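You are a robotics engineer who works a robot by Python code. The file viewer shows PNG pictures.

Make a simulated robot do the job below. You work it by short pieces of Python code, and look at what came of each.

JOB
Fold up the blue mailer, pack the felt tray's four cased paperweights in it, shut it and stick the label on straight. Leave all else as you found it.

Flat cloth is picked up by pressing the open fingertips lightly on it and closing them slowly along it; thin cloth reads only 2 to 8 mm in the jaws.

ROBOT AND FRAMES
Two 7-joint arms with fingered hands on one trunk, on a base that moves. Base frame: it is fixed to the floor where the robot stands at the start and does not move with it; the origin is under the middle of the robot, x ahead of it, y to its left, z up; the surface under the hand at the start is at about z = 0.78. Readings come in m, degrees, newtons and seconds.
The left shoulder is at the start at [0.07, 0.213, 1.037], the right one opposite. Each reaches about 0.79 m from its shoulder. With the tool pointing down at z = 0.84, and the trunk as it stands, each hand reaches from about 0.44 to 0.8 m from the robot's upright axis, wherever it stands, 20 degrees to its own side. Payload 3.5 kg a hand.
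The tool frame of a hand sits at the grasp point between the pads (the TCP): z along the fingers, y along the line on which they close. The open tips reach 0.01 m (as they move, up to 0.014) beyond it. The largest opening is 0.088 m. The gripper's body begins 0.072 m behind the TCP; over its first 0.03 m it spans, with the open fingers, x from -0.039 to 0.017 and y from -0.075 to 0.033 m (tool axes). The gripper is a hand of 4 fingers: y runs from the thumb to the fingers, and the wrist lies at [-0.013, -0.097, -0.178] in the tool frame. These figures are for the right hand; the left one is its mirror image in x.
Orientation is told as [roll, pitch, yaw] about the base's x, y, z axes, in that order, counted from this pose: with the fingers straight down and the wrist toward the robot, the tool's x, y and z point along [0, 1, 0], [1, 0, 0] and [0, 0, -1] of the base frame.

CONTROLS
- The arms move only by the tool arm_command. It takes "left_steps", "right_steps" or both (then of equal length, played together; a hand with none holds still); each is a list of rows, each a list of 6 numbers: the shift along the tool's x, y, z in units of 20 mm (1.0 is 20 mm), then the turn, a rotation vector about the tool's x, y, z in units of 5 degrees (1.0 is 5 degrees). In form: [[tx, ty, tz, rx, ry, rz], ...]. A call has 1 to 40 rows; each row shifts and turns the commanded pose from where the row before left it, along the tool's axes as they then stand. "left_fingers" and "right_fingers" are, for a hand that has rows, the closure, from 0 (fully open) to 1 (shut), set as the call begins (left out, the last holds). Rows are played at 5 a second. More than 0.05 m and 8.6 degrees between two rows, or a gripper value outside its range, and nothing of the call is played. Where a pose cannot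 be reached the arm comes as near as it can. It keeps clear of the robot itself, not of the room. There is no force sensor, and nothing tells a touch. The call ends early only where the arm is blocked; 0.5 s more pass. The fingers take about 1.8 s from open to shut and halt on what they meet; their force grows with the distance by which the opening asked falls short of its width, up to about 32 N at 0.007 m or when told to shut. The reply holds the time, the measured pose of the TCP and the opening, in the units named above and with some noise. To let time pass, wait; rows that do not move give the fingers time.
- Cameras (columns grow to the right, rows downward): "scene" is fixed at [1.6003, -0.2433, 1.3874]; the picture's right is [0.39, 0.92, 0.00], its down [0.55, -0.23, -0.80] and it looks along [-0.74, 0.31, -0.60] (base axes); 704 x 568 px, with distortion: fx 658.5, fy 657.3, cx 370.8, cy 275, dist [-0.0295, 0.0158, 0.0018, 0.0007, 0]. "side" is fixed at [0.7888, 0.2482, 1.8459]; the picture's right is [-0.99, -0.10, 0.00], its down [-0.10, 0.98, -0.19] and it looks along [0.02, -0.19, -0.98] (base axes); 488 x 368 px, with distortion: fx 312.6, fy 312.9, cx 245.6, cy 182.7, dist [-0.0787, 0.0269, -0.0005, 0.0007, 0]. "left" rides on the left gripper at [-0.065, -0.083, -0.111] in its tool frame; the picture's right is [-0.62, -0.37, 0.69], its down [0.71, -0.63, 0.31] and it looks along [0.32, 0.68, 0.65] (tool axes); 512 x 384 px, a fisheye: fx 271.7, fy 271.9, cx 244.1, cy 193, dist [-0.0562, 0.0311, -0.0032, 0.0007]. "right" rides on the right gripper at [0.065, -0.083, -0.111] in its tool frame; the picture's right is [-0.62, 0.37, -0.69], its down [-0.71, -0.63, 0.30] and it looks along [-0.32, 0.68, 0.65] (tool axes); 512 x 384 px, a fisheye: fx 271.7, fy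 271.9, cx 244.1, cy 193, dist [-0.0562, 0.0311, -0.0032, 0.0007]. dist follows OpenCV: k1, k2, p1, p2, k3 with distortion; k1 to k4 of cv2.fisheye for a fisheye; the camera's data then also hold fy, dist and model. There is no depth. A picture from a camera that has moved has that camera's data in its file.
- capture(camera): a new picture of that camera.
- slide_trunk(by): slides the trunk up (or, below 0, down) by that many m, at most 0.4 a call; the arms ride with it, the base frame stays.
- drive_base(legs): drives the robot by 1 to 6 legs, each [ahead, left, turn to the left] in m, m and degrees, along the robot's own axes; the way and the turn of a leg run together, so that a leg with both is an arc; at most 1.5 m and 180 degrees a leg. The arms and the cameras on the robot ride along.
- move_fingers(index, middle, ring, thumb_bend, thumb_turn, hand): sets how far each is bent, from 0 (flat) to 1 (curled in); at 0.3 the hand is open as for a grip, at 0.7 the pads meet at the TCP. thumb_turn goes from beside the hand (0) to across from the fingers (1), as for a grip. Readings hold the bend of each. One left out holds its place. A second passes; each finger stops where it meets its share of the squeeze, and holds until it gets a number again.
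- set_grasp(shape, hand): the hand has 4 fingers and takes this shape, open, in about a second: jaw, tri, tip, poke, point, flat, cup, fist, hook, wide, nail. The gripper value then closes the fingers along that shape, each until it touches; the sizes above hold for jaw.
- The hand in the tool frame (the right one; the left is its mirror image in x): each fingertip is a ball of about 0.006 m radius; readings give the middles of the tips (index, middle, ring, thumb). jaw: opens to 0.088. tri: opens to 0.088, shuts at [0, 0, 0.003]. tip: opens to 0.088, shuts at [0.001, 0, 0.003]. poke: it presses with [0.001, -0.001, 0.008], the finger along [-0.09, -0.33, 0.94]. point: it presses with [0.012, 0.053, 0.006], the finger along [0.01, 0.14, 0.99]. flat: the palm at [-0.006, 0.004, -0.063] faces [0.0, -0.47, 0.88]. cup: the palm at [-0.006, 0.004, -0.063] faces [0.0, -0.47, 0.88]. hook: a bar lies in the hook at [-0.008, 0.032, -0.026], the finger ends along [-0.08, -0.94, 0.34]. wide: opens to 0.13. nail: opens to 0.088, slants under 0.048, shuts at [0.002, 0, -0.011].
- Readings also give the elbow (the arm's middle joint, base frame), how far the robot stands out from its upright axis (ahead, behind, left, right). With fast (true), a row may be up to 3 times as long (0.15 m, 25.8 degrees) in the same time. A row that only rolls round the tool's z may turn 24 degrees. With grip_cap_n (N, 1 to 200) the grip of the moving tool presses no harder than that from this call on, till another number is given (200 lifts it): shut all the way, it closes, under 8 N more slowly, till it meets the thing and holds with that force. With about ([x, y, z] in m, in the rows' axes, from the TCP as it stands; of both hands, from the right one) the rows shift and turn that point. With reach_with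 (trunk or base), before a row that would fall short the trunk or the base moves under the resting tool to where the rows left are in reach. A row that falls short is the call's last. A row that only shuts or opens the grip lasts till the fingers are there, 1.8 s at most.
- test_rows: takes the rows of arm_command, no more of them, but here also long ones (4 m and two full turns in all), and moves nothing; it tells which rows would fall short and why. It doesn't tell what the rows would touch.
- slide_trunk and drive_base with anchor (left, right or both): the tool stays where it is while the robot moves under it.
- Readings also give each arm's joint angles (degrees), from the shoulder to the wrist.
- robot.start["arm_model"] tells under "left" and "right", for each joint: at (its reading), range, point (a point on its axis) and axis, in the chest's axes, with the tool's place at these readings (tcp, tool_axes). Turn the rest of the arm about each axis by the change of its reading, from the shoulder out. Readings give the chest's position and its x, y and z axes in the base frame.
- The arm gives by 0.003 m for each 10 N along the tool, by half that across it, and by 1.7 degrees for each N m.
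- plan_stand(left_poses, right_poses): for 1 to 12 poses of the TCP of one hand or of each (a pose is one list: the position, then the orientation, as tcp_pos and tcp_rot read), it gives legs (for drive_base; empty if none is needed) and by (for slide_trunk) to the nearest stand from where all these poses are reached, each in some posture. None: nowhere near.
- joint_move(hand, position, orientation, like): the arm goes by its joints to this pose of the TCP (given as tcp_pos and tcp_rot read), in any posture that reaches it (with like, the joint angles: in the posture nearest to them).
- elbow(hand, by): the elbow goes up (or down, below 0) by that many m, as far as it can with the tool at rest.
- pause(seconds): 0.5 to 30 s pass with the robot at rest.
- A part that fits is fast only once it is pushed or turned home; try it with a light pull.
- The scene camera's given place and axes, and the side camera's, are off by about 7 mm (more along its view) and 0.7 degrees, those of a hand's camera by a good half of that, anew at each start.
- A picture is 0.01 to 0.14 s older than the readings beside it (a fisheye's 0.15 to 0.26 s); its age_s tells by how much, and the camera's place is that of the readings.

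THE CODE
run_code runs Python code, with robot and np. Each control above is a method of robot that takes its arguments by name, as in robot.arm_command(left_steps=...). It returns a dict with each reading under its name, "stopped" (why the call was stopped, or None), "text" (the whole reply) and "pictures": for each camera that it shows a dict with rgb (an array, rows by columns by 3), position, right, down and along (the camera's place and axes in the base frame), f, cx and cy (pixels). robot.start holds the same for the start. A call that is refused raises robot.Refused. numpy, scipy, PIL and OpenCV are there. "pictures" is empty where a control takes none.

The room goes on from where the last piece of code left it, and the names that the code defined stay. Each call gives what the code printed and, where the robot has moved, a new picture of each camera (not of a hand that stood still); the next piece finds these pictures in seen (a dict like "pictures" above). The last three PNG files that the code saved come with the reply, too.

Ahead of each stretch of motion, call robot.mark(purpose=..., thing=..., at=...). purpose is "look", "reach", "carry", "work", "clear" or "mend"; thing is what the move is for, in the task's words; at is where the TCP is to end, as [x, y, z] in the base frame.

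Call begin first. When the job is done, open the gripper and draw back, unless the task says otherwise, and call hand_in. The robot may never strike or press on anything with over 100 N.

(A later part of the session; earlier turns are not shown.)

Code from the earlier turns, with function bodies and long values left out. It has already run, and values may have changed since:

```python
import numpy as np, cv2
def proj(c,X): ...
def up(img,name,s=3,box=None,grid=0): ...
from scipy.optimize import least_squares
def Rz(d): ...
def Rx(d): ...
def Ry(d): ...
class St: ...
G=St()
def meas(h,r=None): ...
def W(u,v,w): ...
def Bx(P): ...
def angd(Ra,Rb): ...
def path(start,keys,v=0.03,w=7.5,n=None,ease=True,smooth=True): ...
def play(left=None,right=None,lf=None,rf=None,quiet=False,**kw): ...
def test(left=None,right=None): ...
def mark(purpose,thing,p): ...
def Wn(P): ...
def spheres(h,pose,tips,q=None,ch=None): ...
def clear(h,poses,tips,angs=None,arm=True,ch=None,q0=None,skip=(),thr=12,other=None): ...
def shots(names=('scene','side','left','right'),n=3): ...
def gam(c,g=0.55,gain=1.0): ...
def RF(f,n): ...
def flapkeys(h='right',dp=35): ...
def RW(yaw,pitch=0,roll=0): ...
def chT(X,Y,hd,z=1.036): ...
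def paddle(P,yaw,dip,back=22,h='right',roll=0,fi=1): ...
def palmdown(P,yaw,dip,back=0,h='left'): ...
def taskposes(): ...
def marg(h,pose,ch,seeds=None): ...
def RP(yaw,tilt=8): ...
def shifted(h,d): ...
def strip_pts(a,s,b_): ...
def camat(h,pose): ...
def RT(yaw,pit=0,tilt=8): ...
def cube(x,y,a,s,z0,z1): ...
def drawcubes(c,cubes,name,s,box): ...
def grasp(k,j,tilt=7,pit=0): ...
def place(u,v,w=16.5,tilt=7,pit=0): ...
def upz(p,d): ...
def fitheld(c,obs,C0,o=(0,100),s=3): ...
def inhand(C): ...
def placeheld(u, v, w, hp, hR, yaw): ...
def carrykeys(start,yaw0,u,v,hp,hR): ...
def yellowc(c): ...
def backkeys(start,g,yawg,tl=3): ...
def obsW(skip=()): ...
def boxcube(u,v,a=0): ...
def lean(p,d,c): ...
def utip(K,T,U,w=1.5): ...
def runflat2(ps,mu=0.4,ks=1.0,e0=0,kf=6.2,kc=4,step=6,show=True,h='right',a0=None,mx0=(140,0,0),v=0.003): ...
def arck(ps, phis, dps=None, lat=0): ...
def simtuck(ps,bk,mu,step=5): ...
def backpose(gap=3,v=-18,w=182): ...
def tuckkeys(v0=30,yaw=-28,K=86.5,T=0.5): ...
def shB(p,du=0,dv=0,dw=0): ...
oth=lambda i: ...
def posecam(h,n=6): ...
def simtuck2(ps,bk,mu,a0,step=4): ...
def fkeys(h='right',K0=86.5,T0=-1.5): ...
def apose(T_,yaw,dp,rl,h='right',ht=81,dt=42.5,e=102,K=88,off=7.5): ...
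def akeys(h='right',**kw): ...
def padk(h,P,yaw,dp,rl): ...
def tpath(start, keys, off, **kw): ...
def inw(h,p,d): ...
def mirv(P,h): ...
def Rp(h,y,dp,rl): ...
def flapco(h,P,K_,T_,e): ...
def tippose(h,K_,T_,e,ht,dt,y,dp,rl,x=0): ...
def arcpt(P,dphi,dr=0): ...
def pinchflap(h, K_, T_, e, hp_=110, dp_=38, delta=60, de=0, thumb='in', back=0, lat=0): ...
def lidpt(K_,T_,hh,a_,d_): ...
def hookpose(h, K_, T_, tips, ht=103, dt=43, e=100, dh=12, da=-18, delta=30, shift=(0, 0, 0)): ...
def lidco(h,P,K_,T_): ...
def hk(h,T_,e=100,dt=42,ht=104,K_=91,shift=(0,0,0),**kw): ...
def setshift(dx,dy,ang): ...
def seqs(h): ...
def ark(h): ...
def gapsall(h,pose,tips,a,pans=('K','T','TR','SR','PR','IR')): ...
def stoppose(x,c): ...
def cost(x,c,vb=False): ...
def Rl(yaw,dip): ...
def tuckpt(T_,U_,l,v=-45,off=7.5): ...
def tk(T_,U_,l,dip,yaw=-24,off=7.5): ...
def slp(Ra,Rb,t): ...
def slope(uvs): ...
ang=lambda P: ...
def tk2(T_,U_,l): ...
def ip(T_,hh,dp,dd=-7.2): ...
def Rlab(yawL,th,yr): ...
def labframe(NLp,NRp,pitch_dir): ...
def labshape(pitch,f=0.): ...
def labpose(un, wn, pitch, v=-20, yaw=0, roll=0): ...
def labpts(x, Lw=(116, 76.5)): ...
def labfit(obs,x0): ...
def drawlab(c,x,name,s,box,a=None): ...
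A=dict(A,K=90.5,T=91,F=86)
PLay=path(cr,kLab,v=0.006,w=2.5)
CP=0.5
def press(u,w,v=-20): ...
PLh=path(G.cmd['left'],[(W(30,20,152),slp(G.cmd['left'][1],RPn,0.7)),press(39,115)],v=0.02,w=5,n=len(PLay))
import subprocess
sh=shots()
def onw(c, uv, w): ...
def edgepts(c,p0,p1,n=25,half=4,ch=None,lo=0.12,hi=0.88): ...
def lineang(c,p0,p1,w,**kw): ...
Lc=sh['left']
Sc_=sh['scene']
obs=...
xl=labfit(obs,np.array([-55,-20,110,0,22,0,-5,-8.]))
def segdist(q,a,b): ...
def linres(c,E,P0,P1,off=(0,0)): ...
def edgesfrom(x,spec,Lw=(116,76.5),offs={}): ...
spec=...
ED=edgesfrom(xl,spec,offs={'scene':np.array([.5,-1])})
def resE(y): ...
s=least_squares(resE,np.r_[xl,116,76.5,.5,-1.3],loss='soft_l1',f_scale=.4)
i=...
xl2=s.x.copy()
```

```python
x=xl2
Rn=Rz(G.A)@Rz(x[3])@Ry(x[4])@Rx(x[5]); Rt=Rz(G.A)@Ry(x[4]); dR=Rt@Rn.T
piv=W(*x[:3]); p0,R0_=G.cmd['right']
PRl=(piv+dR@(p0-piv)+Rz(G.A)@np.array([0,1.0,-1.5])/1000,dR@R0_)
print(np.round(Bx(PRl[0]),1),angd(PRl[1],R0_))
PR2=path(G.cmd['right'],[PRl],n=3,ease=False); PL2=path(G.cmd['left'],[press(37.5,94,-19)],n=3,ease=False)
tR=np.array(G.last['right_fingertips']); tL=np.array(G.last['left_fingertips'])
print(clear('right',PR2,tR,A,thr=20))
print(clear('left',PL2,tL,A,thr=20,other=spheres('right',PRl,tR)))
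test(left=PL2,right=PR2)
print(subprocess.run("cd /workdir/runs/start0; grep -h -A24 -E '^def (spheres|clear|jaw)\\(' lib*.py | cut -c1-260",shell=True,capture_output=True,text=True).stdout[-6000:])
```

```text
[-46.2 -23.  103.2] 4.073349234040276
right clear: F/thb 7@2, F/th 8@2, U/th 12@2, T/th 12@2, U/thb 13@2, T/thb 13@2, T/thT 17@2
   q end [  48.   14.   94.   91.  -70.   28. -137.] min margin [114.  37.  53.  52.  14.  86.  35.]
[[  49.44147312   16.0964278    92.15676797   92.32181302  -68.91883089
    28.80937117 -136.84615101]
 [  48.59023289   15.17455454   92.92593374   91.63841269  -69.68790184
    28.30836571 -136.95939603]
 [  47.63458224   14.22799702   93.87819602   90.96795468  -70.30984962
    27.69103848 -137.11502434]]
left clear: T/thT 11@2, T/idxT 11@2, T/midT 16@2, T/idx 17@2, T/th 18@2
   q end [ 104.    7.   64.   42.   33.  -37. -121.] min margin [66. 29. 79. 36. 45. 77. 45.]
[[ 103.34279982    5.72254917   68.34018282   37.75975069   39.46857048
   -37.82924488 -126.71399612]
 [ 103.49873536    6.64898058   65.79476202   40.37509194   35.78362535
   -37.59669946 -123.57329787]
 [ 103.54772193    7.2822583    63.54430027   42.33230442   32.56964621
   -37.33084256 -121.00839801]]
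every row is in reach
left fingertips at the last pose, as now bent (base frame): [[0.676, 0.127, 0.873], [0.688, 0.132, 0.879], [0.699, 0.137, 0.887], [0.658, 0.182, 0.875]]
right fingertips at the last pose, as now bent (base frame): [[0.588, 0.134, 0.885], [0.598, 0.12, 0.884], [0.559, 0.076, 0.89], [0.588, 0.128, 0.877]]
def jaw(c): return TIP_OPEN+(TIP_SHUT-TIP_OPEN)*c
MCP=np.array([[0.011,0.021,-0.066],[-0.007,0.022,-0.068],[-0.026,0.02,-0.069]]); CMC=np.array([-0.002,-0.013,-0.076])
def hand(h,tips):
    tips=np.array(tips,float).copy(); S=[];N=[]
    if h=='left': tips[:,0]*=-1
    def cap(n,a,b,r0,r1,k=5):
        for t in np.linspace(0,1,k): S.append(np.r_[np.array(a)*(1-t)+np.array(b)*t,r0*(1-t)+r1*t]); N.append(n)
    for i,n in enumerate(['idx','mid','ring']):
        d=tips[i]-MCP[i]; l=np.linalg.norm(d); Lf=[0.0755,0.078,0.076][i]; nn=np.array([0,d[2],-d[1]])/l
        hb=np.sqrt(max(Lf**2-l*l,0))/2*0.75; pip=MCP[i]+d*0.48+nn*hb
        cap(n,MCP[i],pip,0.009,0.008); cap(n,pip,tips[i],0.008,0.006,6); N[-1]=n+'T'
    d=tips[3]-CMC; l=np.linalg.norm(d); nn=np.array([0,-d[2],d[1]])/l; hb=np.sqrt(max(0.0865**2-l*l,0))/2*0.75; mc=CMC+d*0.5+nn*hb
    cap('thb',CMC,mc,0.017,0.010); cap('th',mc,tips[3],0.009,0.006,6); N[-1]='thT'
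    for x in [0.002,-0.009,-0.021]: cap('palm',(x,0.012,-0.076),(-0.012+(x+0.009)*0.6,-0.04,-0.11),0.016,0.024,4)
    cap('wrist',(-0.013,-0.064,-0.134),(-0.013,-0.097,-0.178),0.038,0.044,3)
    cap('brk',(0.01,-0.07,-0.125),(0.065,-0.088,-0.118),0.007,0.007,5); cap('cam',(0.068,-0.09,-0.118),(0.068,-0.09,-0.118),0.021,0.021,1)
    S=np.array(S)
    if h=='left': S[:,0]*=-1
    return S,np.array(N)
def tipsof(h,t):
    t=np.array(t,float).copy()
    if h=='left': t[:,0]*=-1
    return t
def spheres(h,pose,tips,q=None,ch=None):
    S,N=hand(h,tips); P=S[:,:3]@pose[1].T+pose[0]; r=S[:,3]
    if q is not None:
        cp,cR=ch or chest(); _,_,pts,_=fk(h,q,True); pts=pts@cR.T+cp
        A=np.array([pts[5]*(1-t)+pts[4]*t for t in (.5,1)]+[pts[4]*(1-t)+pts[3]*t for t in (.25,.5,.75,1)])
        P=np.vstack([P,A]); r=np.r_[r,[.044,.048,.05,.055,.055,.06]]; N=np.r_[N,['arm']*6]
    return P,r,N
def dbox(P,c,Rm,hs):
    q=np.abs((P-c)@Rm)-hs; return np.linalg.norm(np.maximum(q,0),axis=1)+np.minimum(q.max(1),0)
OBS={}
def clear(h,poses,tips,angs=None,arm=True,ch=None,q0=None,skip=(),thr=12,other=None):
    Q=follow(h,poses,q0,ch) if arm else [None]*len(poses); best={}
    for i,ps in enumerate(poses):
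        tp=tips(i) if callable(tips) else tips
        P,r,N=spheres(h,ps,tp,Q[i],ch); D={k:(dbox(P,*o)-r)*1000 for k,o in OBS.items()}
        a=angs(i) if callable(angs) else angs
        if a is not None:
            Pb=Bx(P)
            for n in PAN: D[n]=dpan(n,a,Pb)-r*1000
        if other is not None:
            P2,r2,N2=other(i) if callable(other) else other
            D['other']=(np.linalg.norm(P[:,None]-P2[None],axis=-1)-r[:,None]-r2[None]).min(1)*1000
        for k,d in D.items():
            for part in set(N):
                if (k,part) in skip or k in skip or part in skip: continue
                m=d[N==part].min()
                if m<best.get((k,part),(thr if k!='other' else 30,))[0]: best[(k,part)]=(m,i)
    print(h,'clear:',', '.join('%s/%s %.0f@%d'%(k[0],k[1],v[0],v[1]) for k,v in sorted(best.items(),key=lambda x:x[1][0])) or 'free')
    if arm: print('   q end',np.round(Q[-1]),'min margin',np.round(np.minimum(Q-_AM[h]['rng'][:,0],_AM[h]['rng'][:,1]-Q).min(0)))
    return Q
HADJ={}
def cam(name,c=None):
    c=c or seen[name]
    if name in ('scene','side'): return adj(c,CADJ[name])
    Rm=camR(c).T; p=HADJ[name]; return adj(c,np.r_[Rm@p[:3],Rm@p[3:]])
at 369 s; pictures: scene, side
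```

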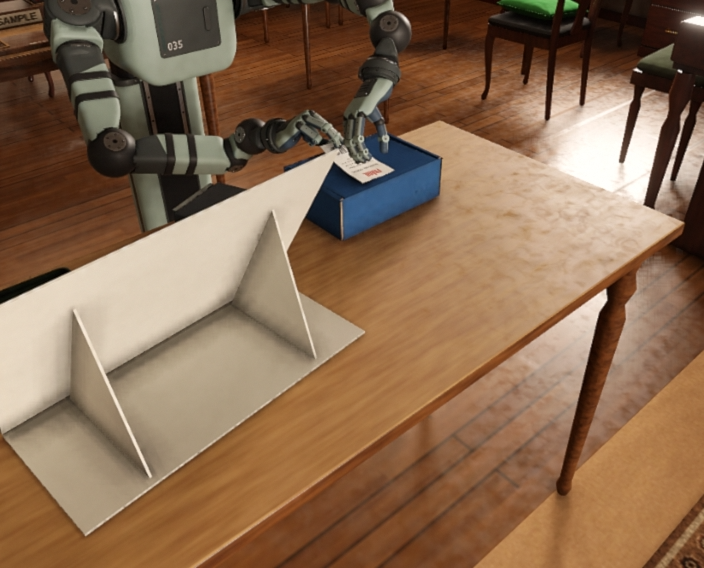

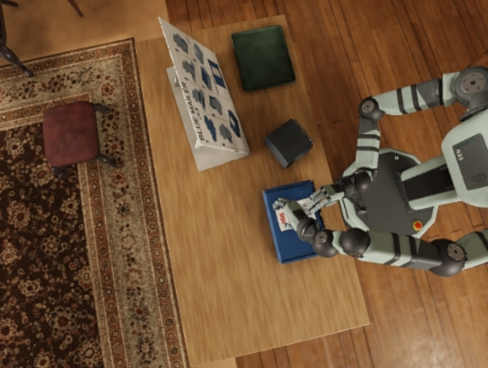

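```python
mark('carry','label',PRl)
play(left=PL2,right=PR2)
sh=shots()
up(gam(sh['scene'],0.8)['rgb'],'a.png',6,(270,60,460,250),grid=10)
up(gam(sh['right'],0.8)['rgb'],'b.png',4,(100,150,380,350),grid=20)
up(gam(sh['left'],0.8)['rgb'],'c.png',2,grid=20)
```

```text
left B [ 37.3 -20.7  96.6] err mm [-1.7 -1.4 -0.4] deg 0.3 jaw gap 0.0438 bend [0.5, 0.5, 0.5, 0.5, 1.0] q [101.2, 7.4, 73.7, 40.2, 42.7, -32.7, -130.6]
    tips B [[36.3, -48.9, 93.4], [48.3, -48.0, 98.5], [60.5, -47.3, 106.5], [36.0, 7.5, 93.2]]
right B [-45.6 -23.  103.3] err mm [ 0.6 -0.   0.1] deg 0.2 tri gap 0.0 bend [0.71, 0.71, 1.0, 0.7, 1.0] q [48.8, 14.4, 92.2, 91.1, -71.7, 28.5, -136.8]
    tips B [[-45.1, -14.5, 105.3], [-40.5, -31.2, 104.6], [-91.2, -59.8, 109.7], [-46.0, -21.6, 97.6]]
t 369.9 stopped None chest [0.0288, -0.0813, 1.0378]
at 370 s; pictures: scene, right, left, side, a.png, b.png, c.png
```

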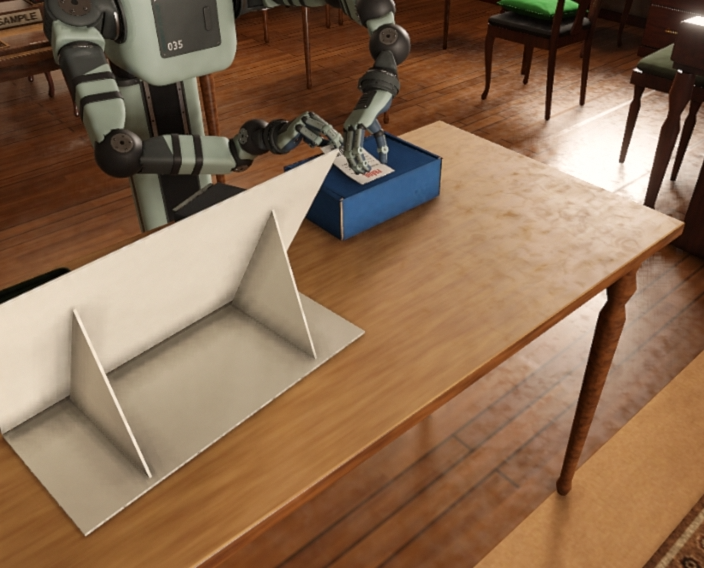

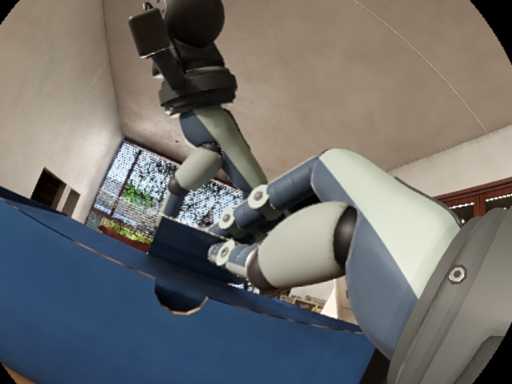

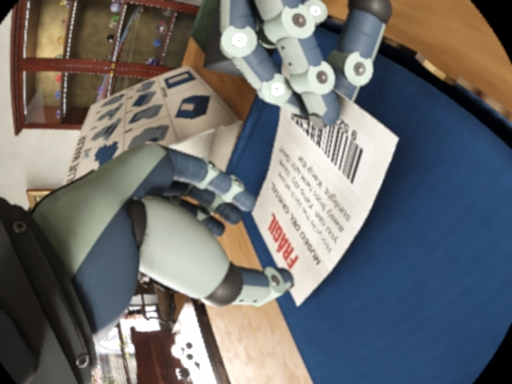

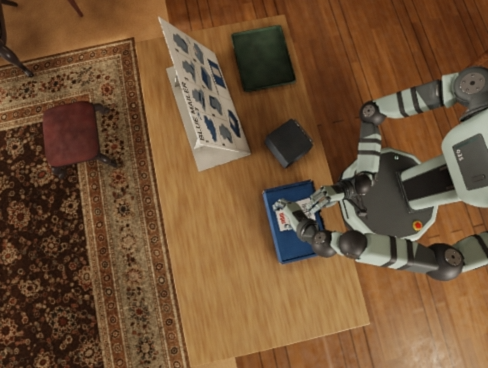

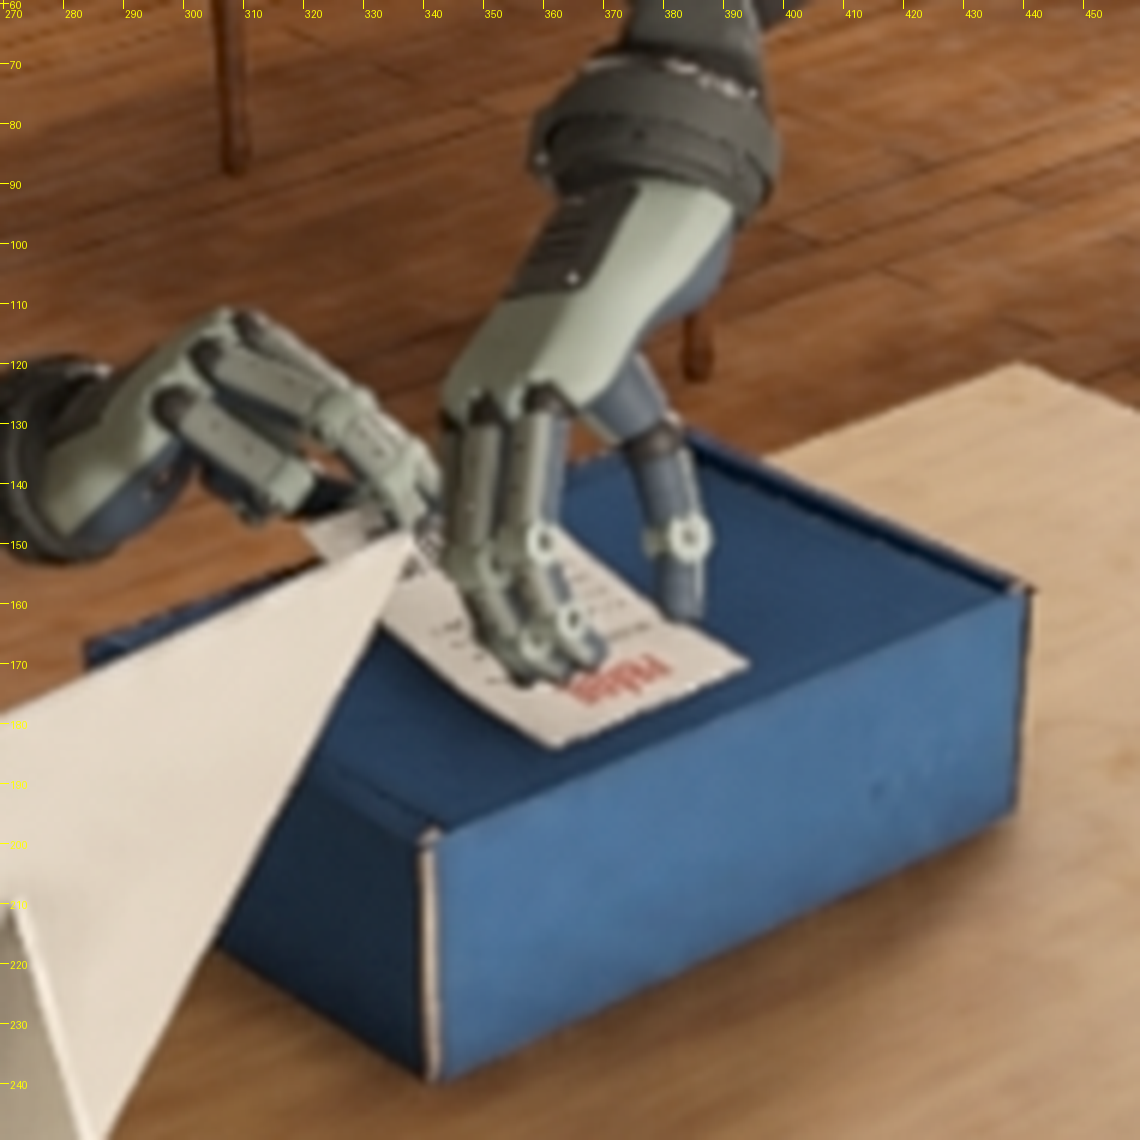

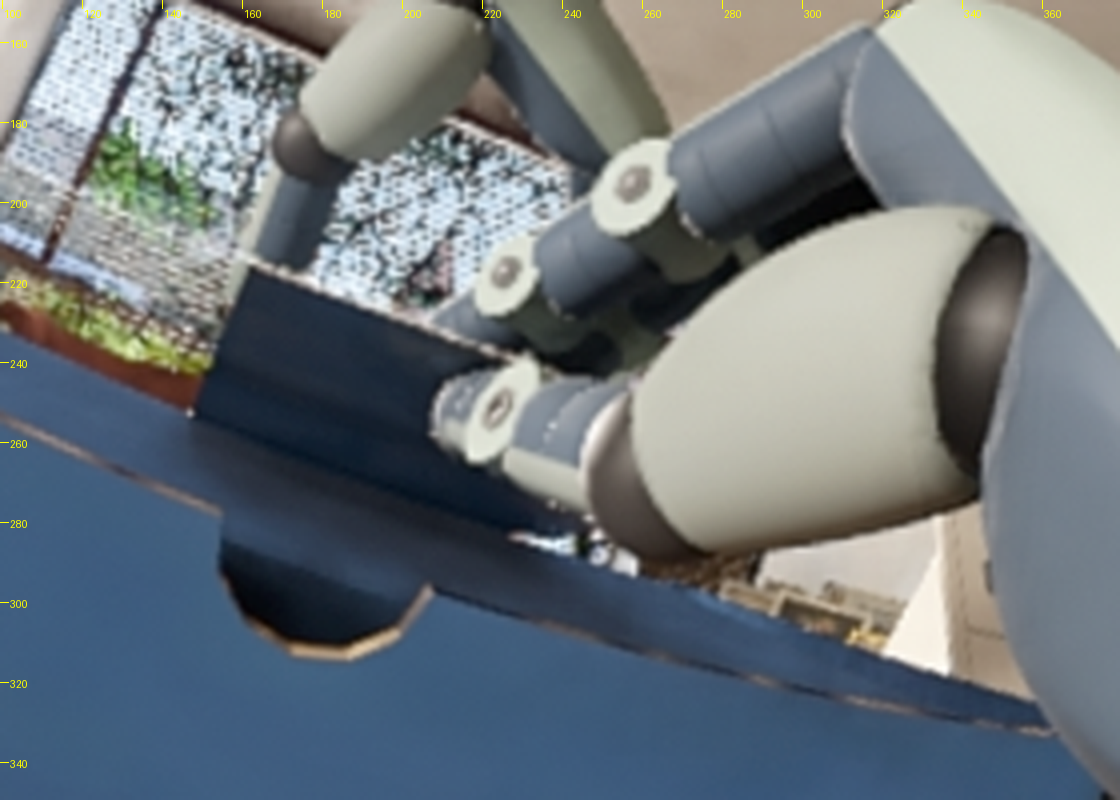

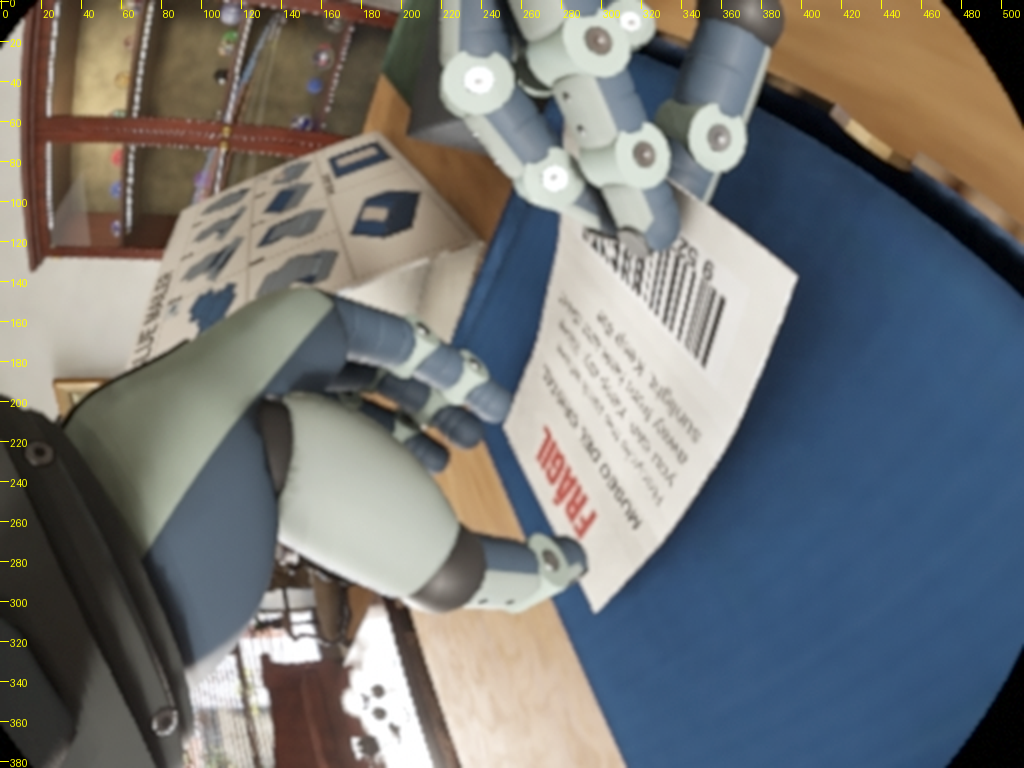

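```python
Lc=sh['left']; Sc_=sh['scene']
print('left: far edge',lineang(Lc,(252,212),(297.5,305.5),76,lo=.08,hi=.55))
print('left: back edge',lineang(Lc,(280,307),(313,383),77))
print('scene: far edge',lineang(Sc_,(361.5,184),(394,170),77,half=2.5))
print('scene: back edge',lineang(Sc_,(343,197.5),(438,158),77,half=2.5,ch=lambda g:g[...,2]))
obs=[('left','FR',(251.5,212)),('left','FL',(297.5,305.5)),('left','NL',(398.5,138)),('scene','FR',(360.5,185.6)),('scene','FL',(393.3,171.5)),('scene','NR',(318,149)),('right','NL',(161.5,215))]
xl=labfit(obs,xl2[:8])
spec=[('left','FR','FL',.08,.5,4),('left','FL','JL',.1,.9,4),('left','JL','KL',.1,.9,4),('left','KL','NL',.1,.9,4),('left','NL','NR',.05,.3,4),('left','FR','JR',.3,.9,4),('left','JR','KR',.1,.9,5),
      ('scene','FR','FL',.1,.9,3),('scene','FR','JR',.1,.9,3),('scene','JR','KR',.1,.7,3),('scene','FL','JL',.1,.4,2.5),('scene','JL','KL',.1,.8,2.5),('scene','NR','KR',.1,.3,2.5)]
ED=edgesfrom(xl,spec,offs={'scene':np.array([1,-1.6])})
s=least_squares(resE,np.r_[xl,116,76.5,.5,-1.3],loss='soft_l1',f_scale=.4); print(np.round(s.x,1),np.sqrt(np.mean(s.fun**2)))
Pq=labpts(s.x[:8],s.x[8:10]); print({k:np.round(v,1).tolist() for k,v in Pq.items()}); print('far edge yaw',np.degrees(np.arctan2(Pq['FR'][0]-Pq['FL'][0],78)))
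xl3=s.x.copy()
Sd=sh['side']
print('side: far edge',lineang(Sd,(275,209),(280.3,230),77,half=2.5,n=12))
print('side: back edge',lineang(Sd,(264.5,195),(279.5,258),77,half=1.5,ch=lambda g:g[...,2]))
drawlab(sh['left'],xl3[:8],'a.png',3,(200,20,500,340),A)
```

```text
left: far edge (np.float64(2.44), array([ 59.3, -31.8]), np.float64(0.06))
left: back edge (np.float64(0.07), array([73.2, 39.6]), np.float64(0.04))
scene: far edge (np.float64(-0.01), array([ 55.7, -18.1]), np.float64(0.29))
scene: back edge (np.float64(-0.07), array([73.4, -3.3]), np.float64(0.14))
[-53.4 -20.1 103.2   0.   30.   -1.  -21.7  -5.4] res [ 0.1 -0.2 -0.1 -0.3 -0.5 -0.5  0.7 -0.5  0.7  0.2  1.3  0.2 -2.1  0.1
 -0. ]
[-53.1 -20.5 103.2   0.4  24.3  -0.9 -12.5  -7.3 115.9  77.4   0.3  -1.5] 1.0122363701052242
{'NL': [-53.6, 18.2, 102.6], 'NR': [-52.5, -59.3, 103.8], 'KL': [-18.4, 18.4, 86.7], 'KR': [-17.3, -59.0, 87.9], 'JL': [19.4, 18.8, 78.8], 'JR': [20.5, -58.6, 79.9], 'FL': [57.9, 19.3, 75.8], 'FR': [59.0, -58.1, 76.9]}
far edge yaw 0.7821919459593675
side: far edge (np.float64(0.33), array([ 57.2, -16.2]), np.float64(0.15))
side: back edge (np.float64(-2.86), array([80. ,  0.8]), np.float64(2.03))
at 370 s; pictures: a.png
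```

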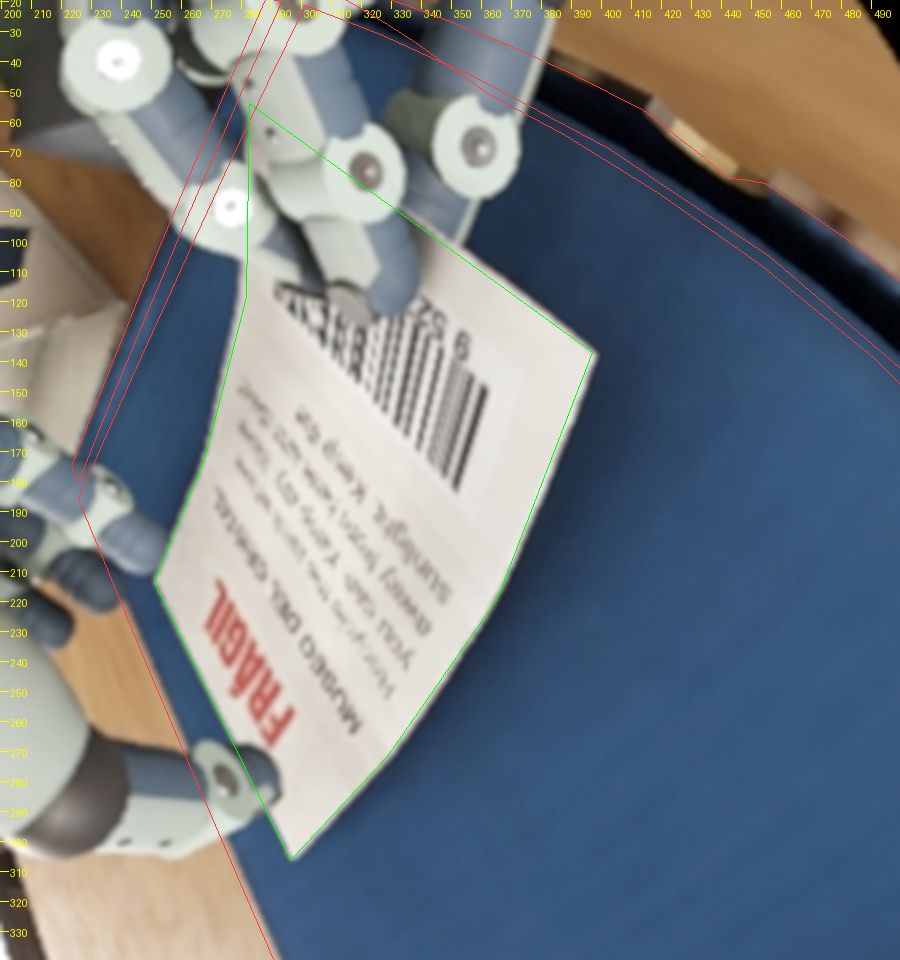

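```python
PP=[press(39.5,w,-18.5) for w in (88,84,82,80.5,80.5)]
mark('work','label',PP[-1])
play(left=PP)
sh=shots()
up(gam(sh['scene'],0.8)['rgb'],'a.png',6,(270,60,460,250),grid=10)
up(gam(sh['right'],0.8)['rgb'],'b.png',4,(100,150,380,350),grid=20)
up(gam(sh['left'],0.8)['rgb'],'c.png',2,grid=20)
```

```text
left B [ 39.8 -20.   88.2] err mm [-1.2 -1.2  4.7] deg 0.3 jaw gap 0.044 bend [0.51, 0.5, 0.5, 0.5, 1.0] q [99.1, 5.8, 76.3, 35.9, 45.1, -32.5, -134.9]
    tips B [[37.6, -47.6, 83.6], [50.7, -47.3, 90.2], [62.9, -46.6, 98.2], [38.5, 8.3, 84.8]]
right B [-45.7 -23.  103.3] err mm [0.5 0.  0.1] deg 0.3 tri gap 0.0 bend [0.71, 0.71, 1.0, 0.7, 1.0] q [48.6, 14.2, 92.2, 90.7, -71.7, 28.4, -136.7]
    tips B [[-44.3, -15.4, 106.0], [-40.7, -31.2, 104.6], [-91.3, -59.7, 109.7], [-46.1, -21.5, 97.6]]
t 371.3 stopped None chest [0.027, -0.0811, 1.0383]
at 371 s; pictures: scene, left, side, a.png, b.png, c.png
```

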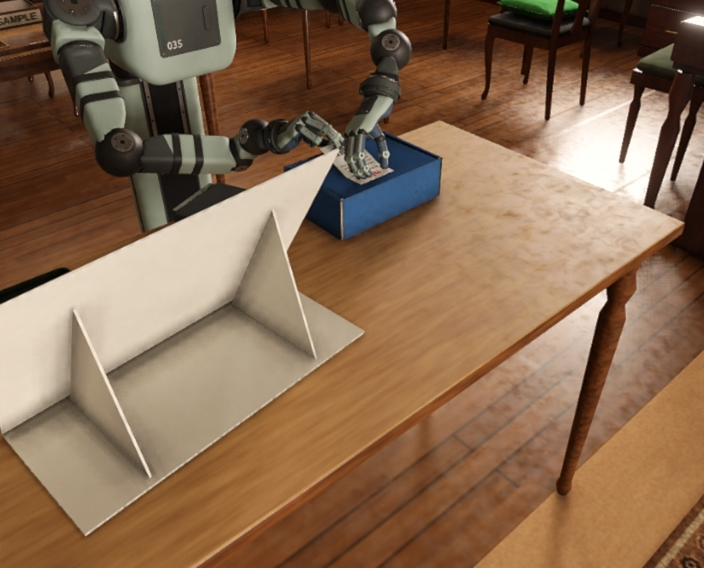

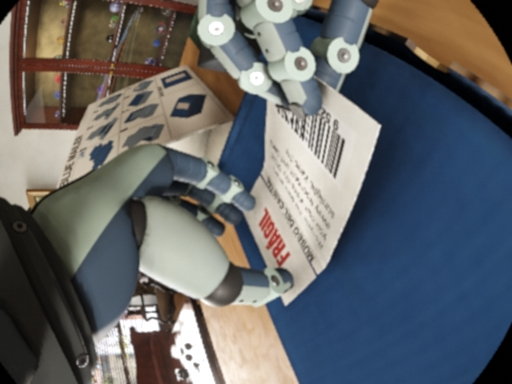

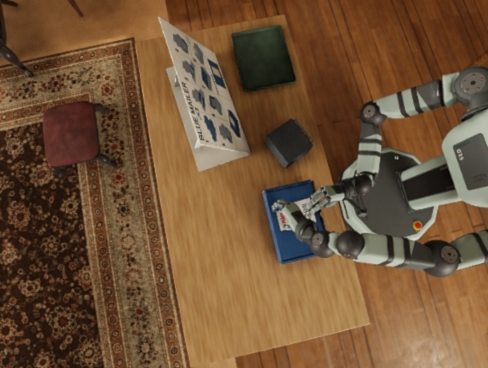

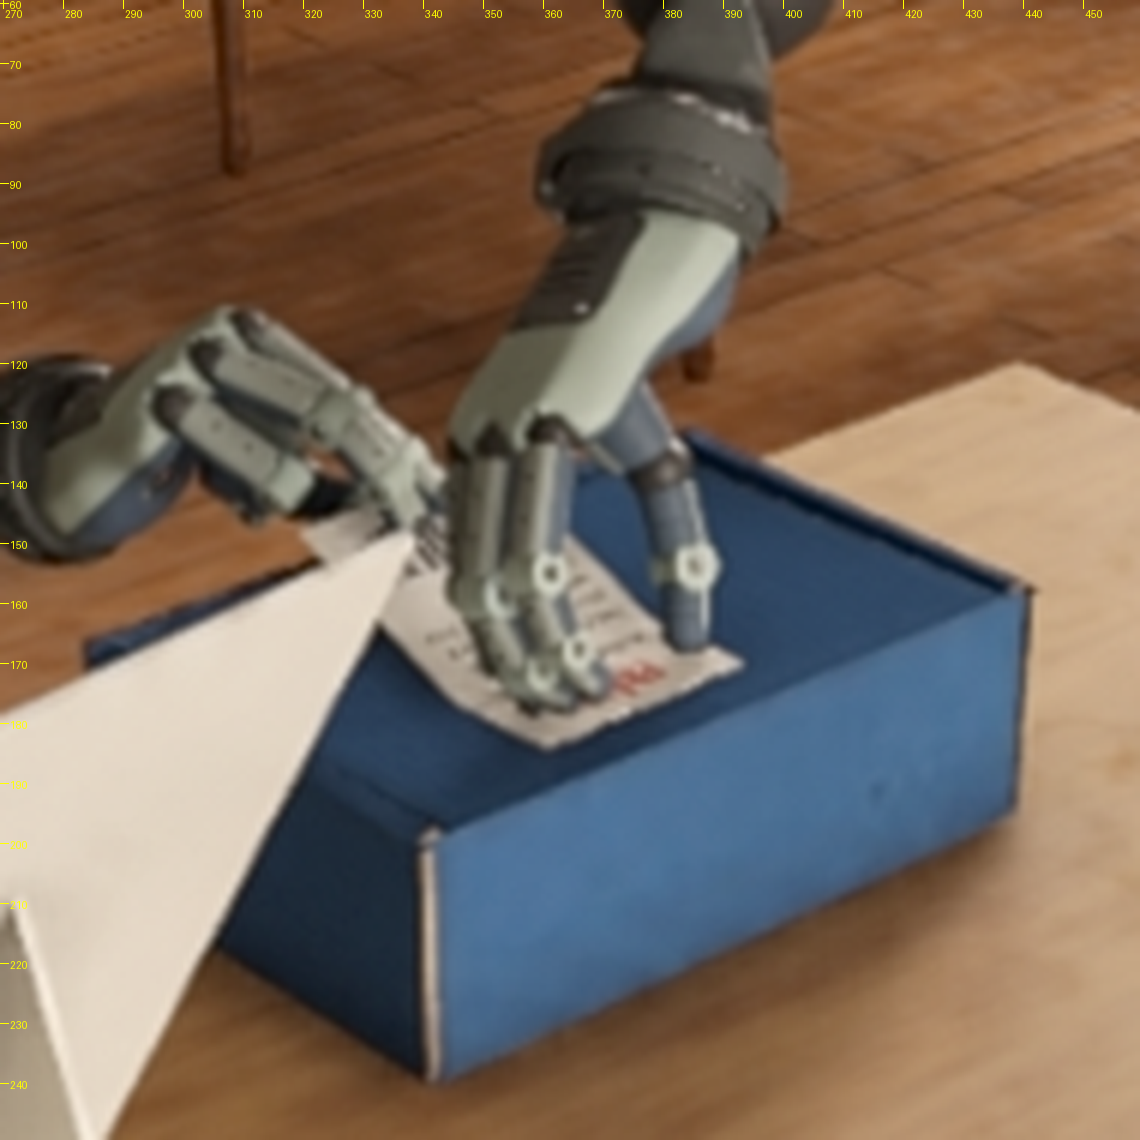

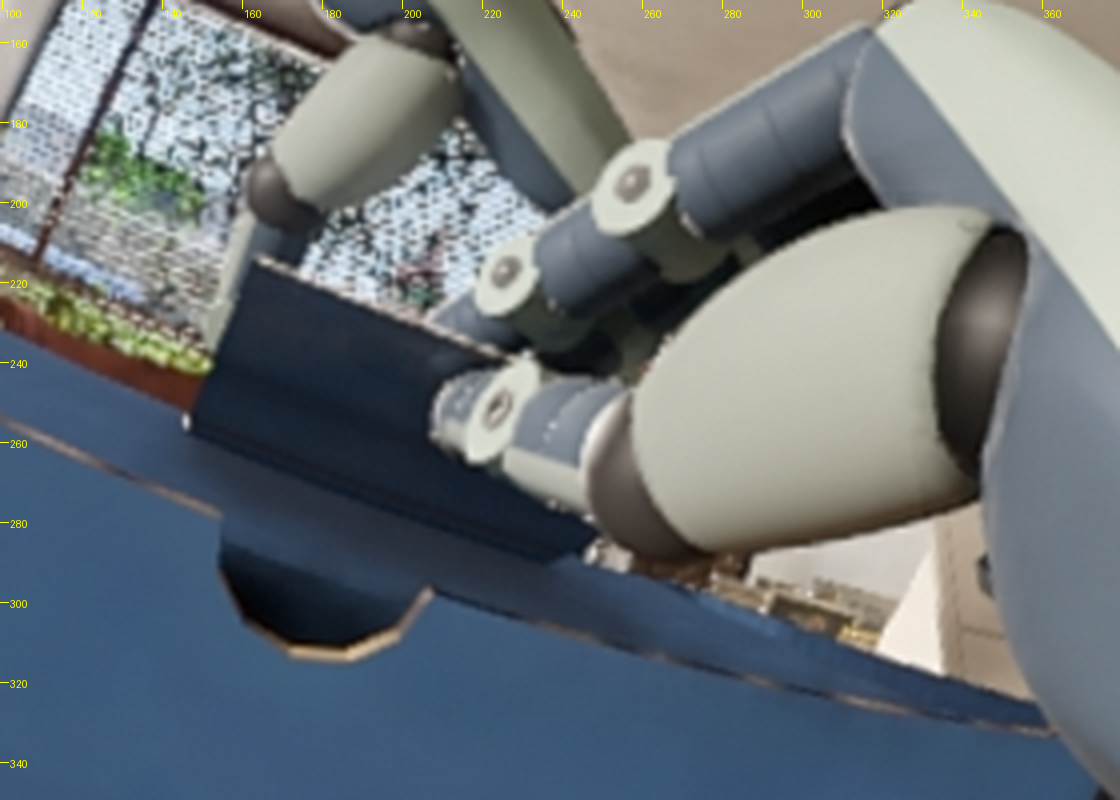

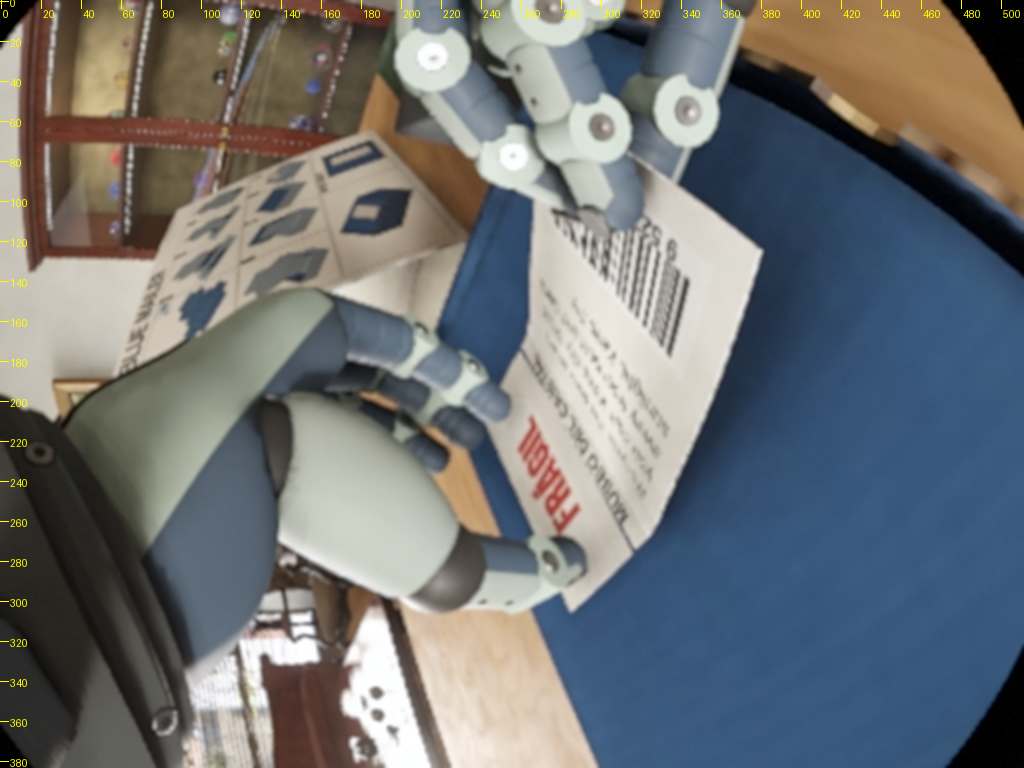

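```python
tR=np.array(G.last['right_fingertips']); print(tR, G.cmd['right'][1].T@np.array([0,0,1.]))
def tri(c):
    t=tR.copy(); o=np.array([[0.005,0.049,0.002],[-0.009,0.05,0.003],tR[2],[0,-0.05,0.001]]); return o+(t-o)*c
p=G.cmd['right']
PO=[shB(p,0,0,1),shB(p,-1,0,2.5),shB(p,-5,0,4.5),shB(p,-13,-1,7),shB(p,-25,-4,10),shB(p,-40,-10,16),shB(p,-55,-19,25),shB(p,-67,-28,35),shB(p,-74,-35,43)]
tL=np.array(G.last['left_fingertips'])
clear('right',PO,lambda i:tri([.9,.82][i] if i<2 else .82),A,thr=25,other=spheres('left',meas('left',G.last),tL))
for i,q in enumerate(PO): print(np.round(Bx(tri(.82)@q[1].T+q[0]),0).tolist())
test(right=PO)
Lc=sh['left']; Sc_=sh['scene']
print('left: far edge',lineang(Lc,(243,212),(285,305),77,lo=.08,hi=.5))
print('scene: far edge',lineang(Sc_,(360.5,184),(393,170),77,half=2.5))
```

```text
[[ 0.0076  0.0011  0.003 ]
 [-0.0081  0.0052  0.0014]
 [-0.0213 -0.0033 -0.0548]
 [-0.0006 -0.0056  0.0019]] [ 0.35097178  0.88467028 -0.30688321]
right clear: F/thb 7@0, F/th 7@1, T/th 11@1, U/th 11@1, T/thT 12@1, U/thb 13@0, T/thb 13@0, F/thT 19@4, U/thT 20@3
   q end [  36.   20.  104.  118.  -72.   26. -161.] min margin [102.  37.  43.  26.  11.  87.  11.]
[[-41.0, -18.0, 114.0], [-38.0, -33.0, 113.0], [-92.0, -60.0, 111.0], [-50.0, -20.0, 91.0]]
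[[-42.0, -18.0, 116.0], [-39.0, -33.0, 114.0], [-93.0, -60.0, 112.0], [-51.0, -20.0, 93.0]]
[[-46.0, -18.0, 118.0], [-43.0, -33.0, 116.0], [-97.0, -60.0, 114.0], [-55.0, -20.0, 95.0]]
[[-54.0, -19.0, 120.0], [-51.0, -34.0, 119.0], [-105.0, -61.0, 117.0], [-63.0, -21.0, 97.0]]
[[-66.0, -22.0, 123.0], [-63.0, -37.0, 122.0], [-117.0, -64.0, 120.0], [-75.0, -24.0, 100.0]]
[[-81.0, -28.0, 129.0], [-78.0, -43.0, 128.0], [-132.0, -70.0, 126.0], [-90.0, -30.0, 106.0]]
[[-96.0, -37.0, 138.0], [-93.0, -52.0, 137.0], [-147.0, -79.0, 135.0], [-105.0, -39.0, 115.0]]
[[-108.0, -46.0, 148.0], [-105.0, -61.0, 147.0], [-159.0, -88.0, 145.0], [-117.0, -48.0, 125.0]]
[[-115.0, -53.0, 156.0], [-112.0, -68.0, 155.0], [-166.0, -95.0, 153.0], [-124.0, -55.0, 133.0]]
every row is in reach
right fingertips at the last pose, as now bent (base frame): [[0.53, 0.077, 0.928], [0.539, 0.063, 0.927], [0.5, 0.019, 0.932], [0.53, 0.071, 0.92]]
left: far edge (np.float64(0.79), array([ 56.1, -31.2]), np.float64(0.09))
scene: far edge (np.float64(0.86), array([ 54.6, -19.4]), np.float64(0.39))
at 371 s; pictures: scene, side
```

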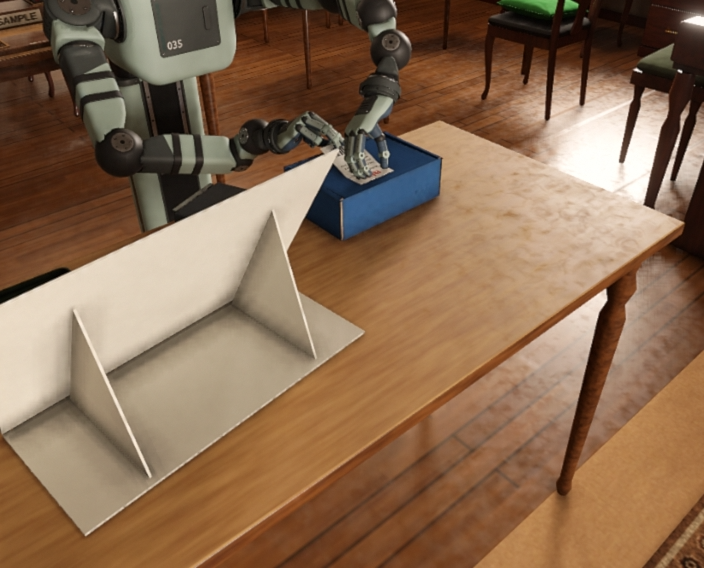

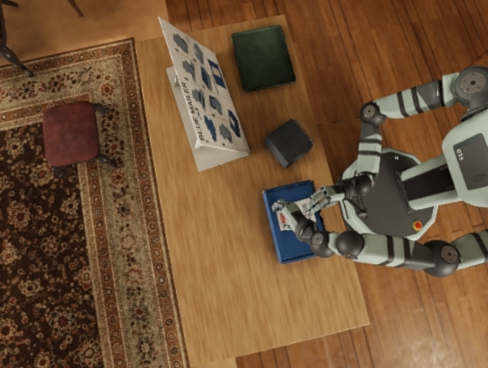

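```python
PO2=[shB(p,0,0,.5)]+PO
mark('clear','label',PO2[-1])
play(right=PO2,rf=0.82)
sh=shots()
up(gam(sh['scene'],0.8)['rgb'],'a.png',6,(270,60,460,250),grid=10)
up(gam(sh['right'],0.8)['rgb'],'b.png',2,grid=20)
up(gam(sh['left'],0.8)['rgb'],'c.png',2,grid=20)
```

```text
left B [ 39.8 -22.1  88.9] err mm [-1.2 -3.3  5.4] deg 0.4 jaw gap 0.0444 bend [0.49, 0.5, 0.5, 0.5, 1.0] q [99.2, 5.7, 76.2, 35.6, 45.0, -32.9, -134.8]
    tips B [[38.6, -50.1, 84.5], [50.7, -49.4, 90.9], [62.9, -48.7, 98.9], [38.6, 6.2, 85.4]]
right B [-120.   -57.6  144.2] err mm [ 0.2  0.4 -2. ] deg 0.1 tri gap 0.0169 bend [0.63, 0.63, 0.95, 0.62, 1.0] q [34.6, 19.8, 104.9, 118.7, -71.6, 25.4, -161.8]
    tips B [[-113.7, -53.1, 158.2], [-109.8, -66.2, 152.8], [-159.3, -91.6, 145.5], [-124.4, -52.5, 130.4]]
t 374.9 stopped None chest [0.0276, -0.0806, 1.0362]
at 375 s; pictures: scene, right, side, a.png, b.png, c.png
```

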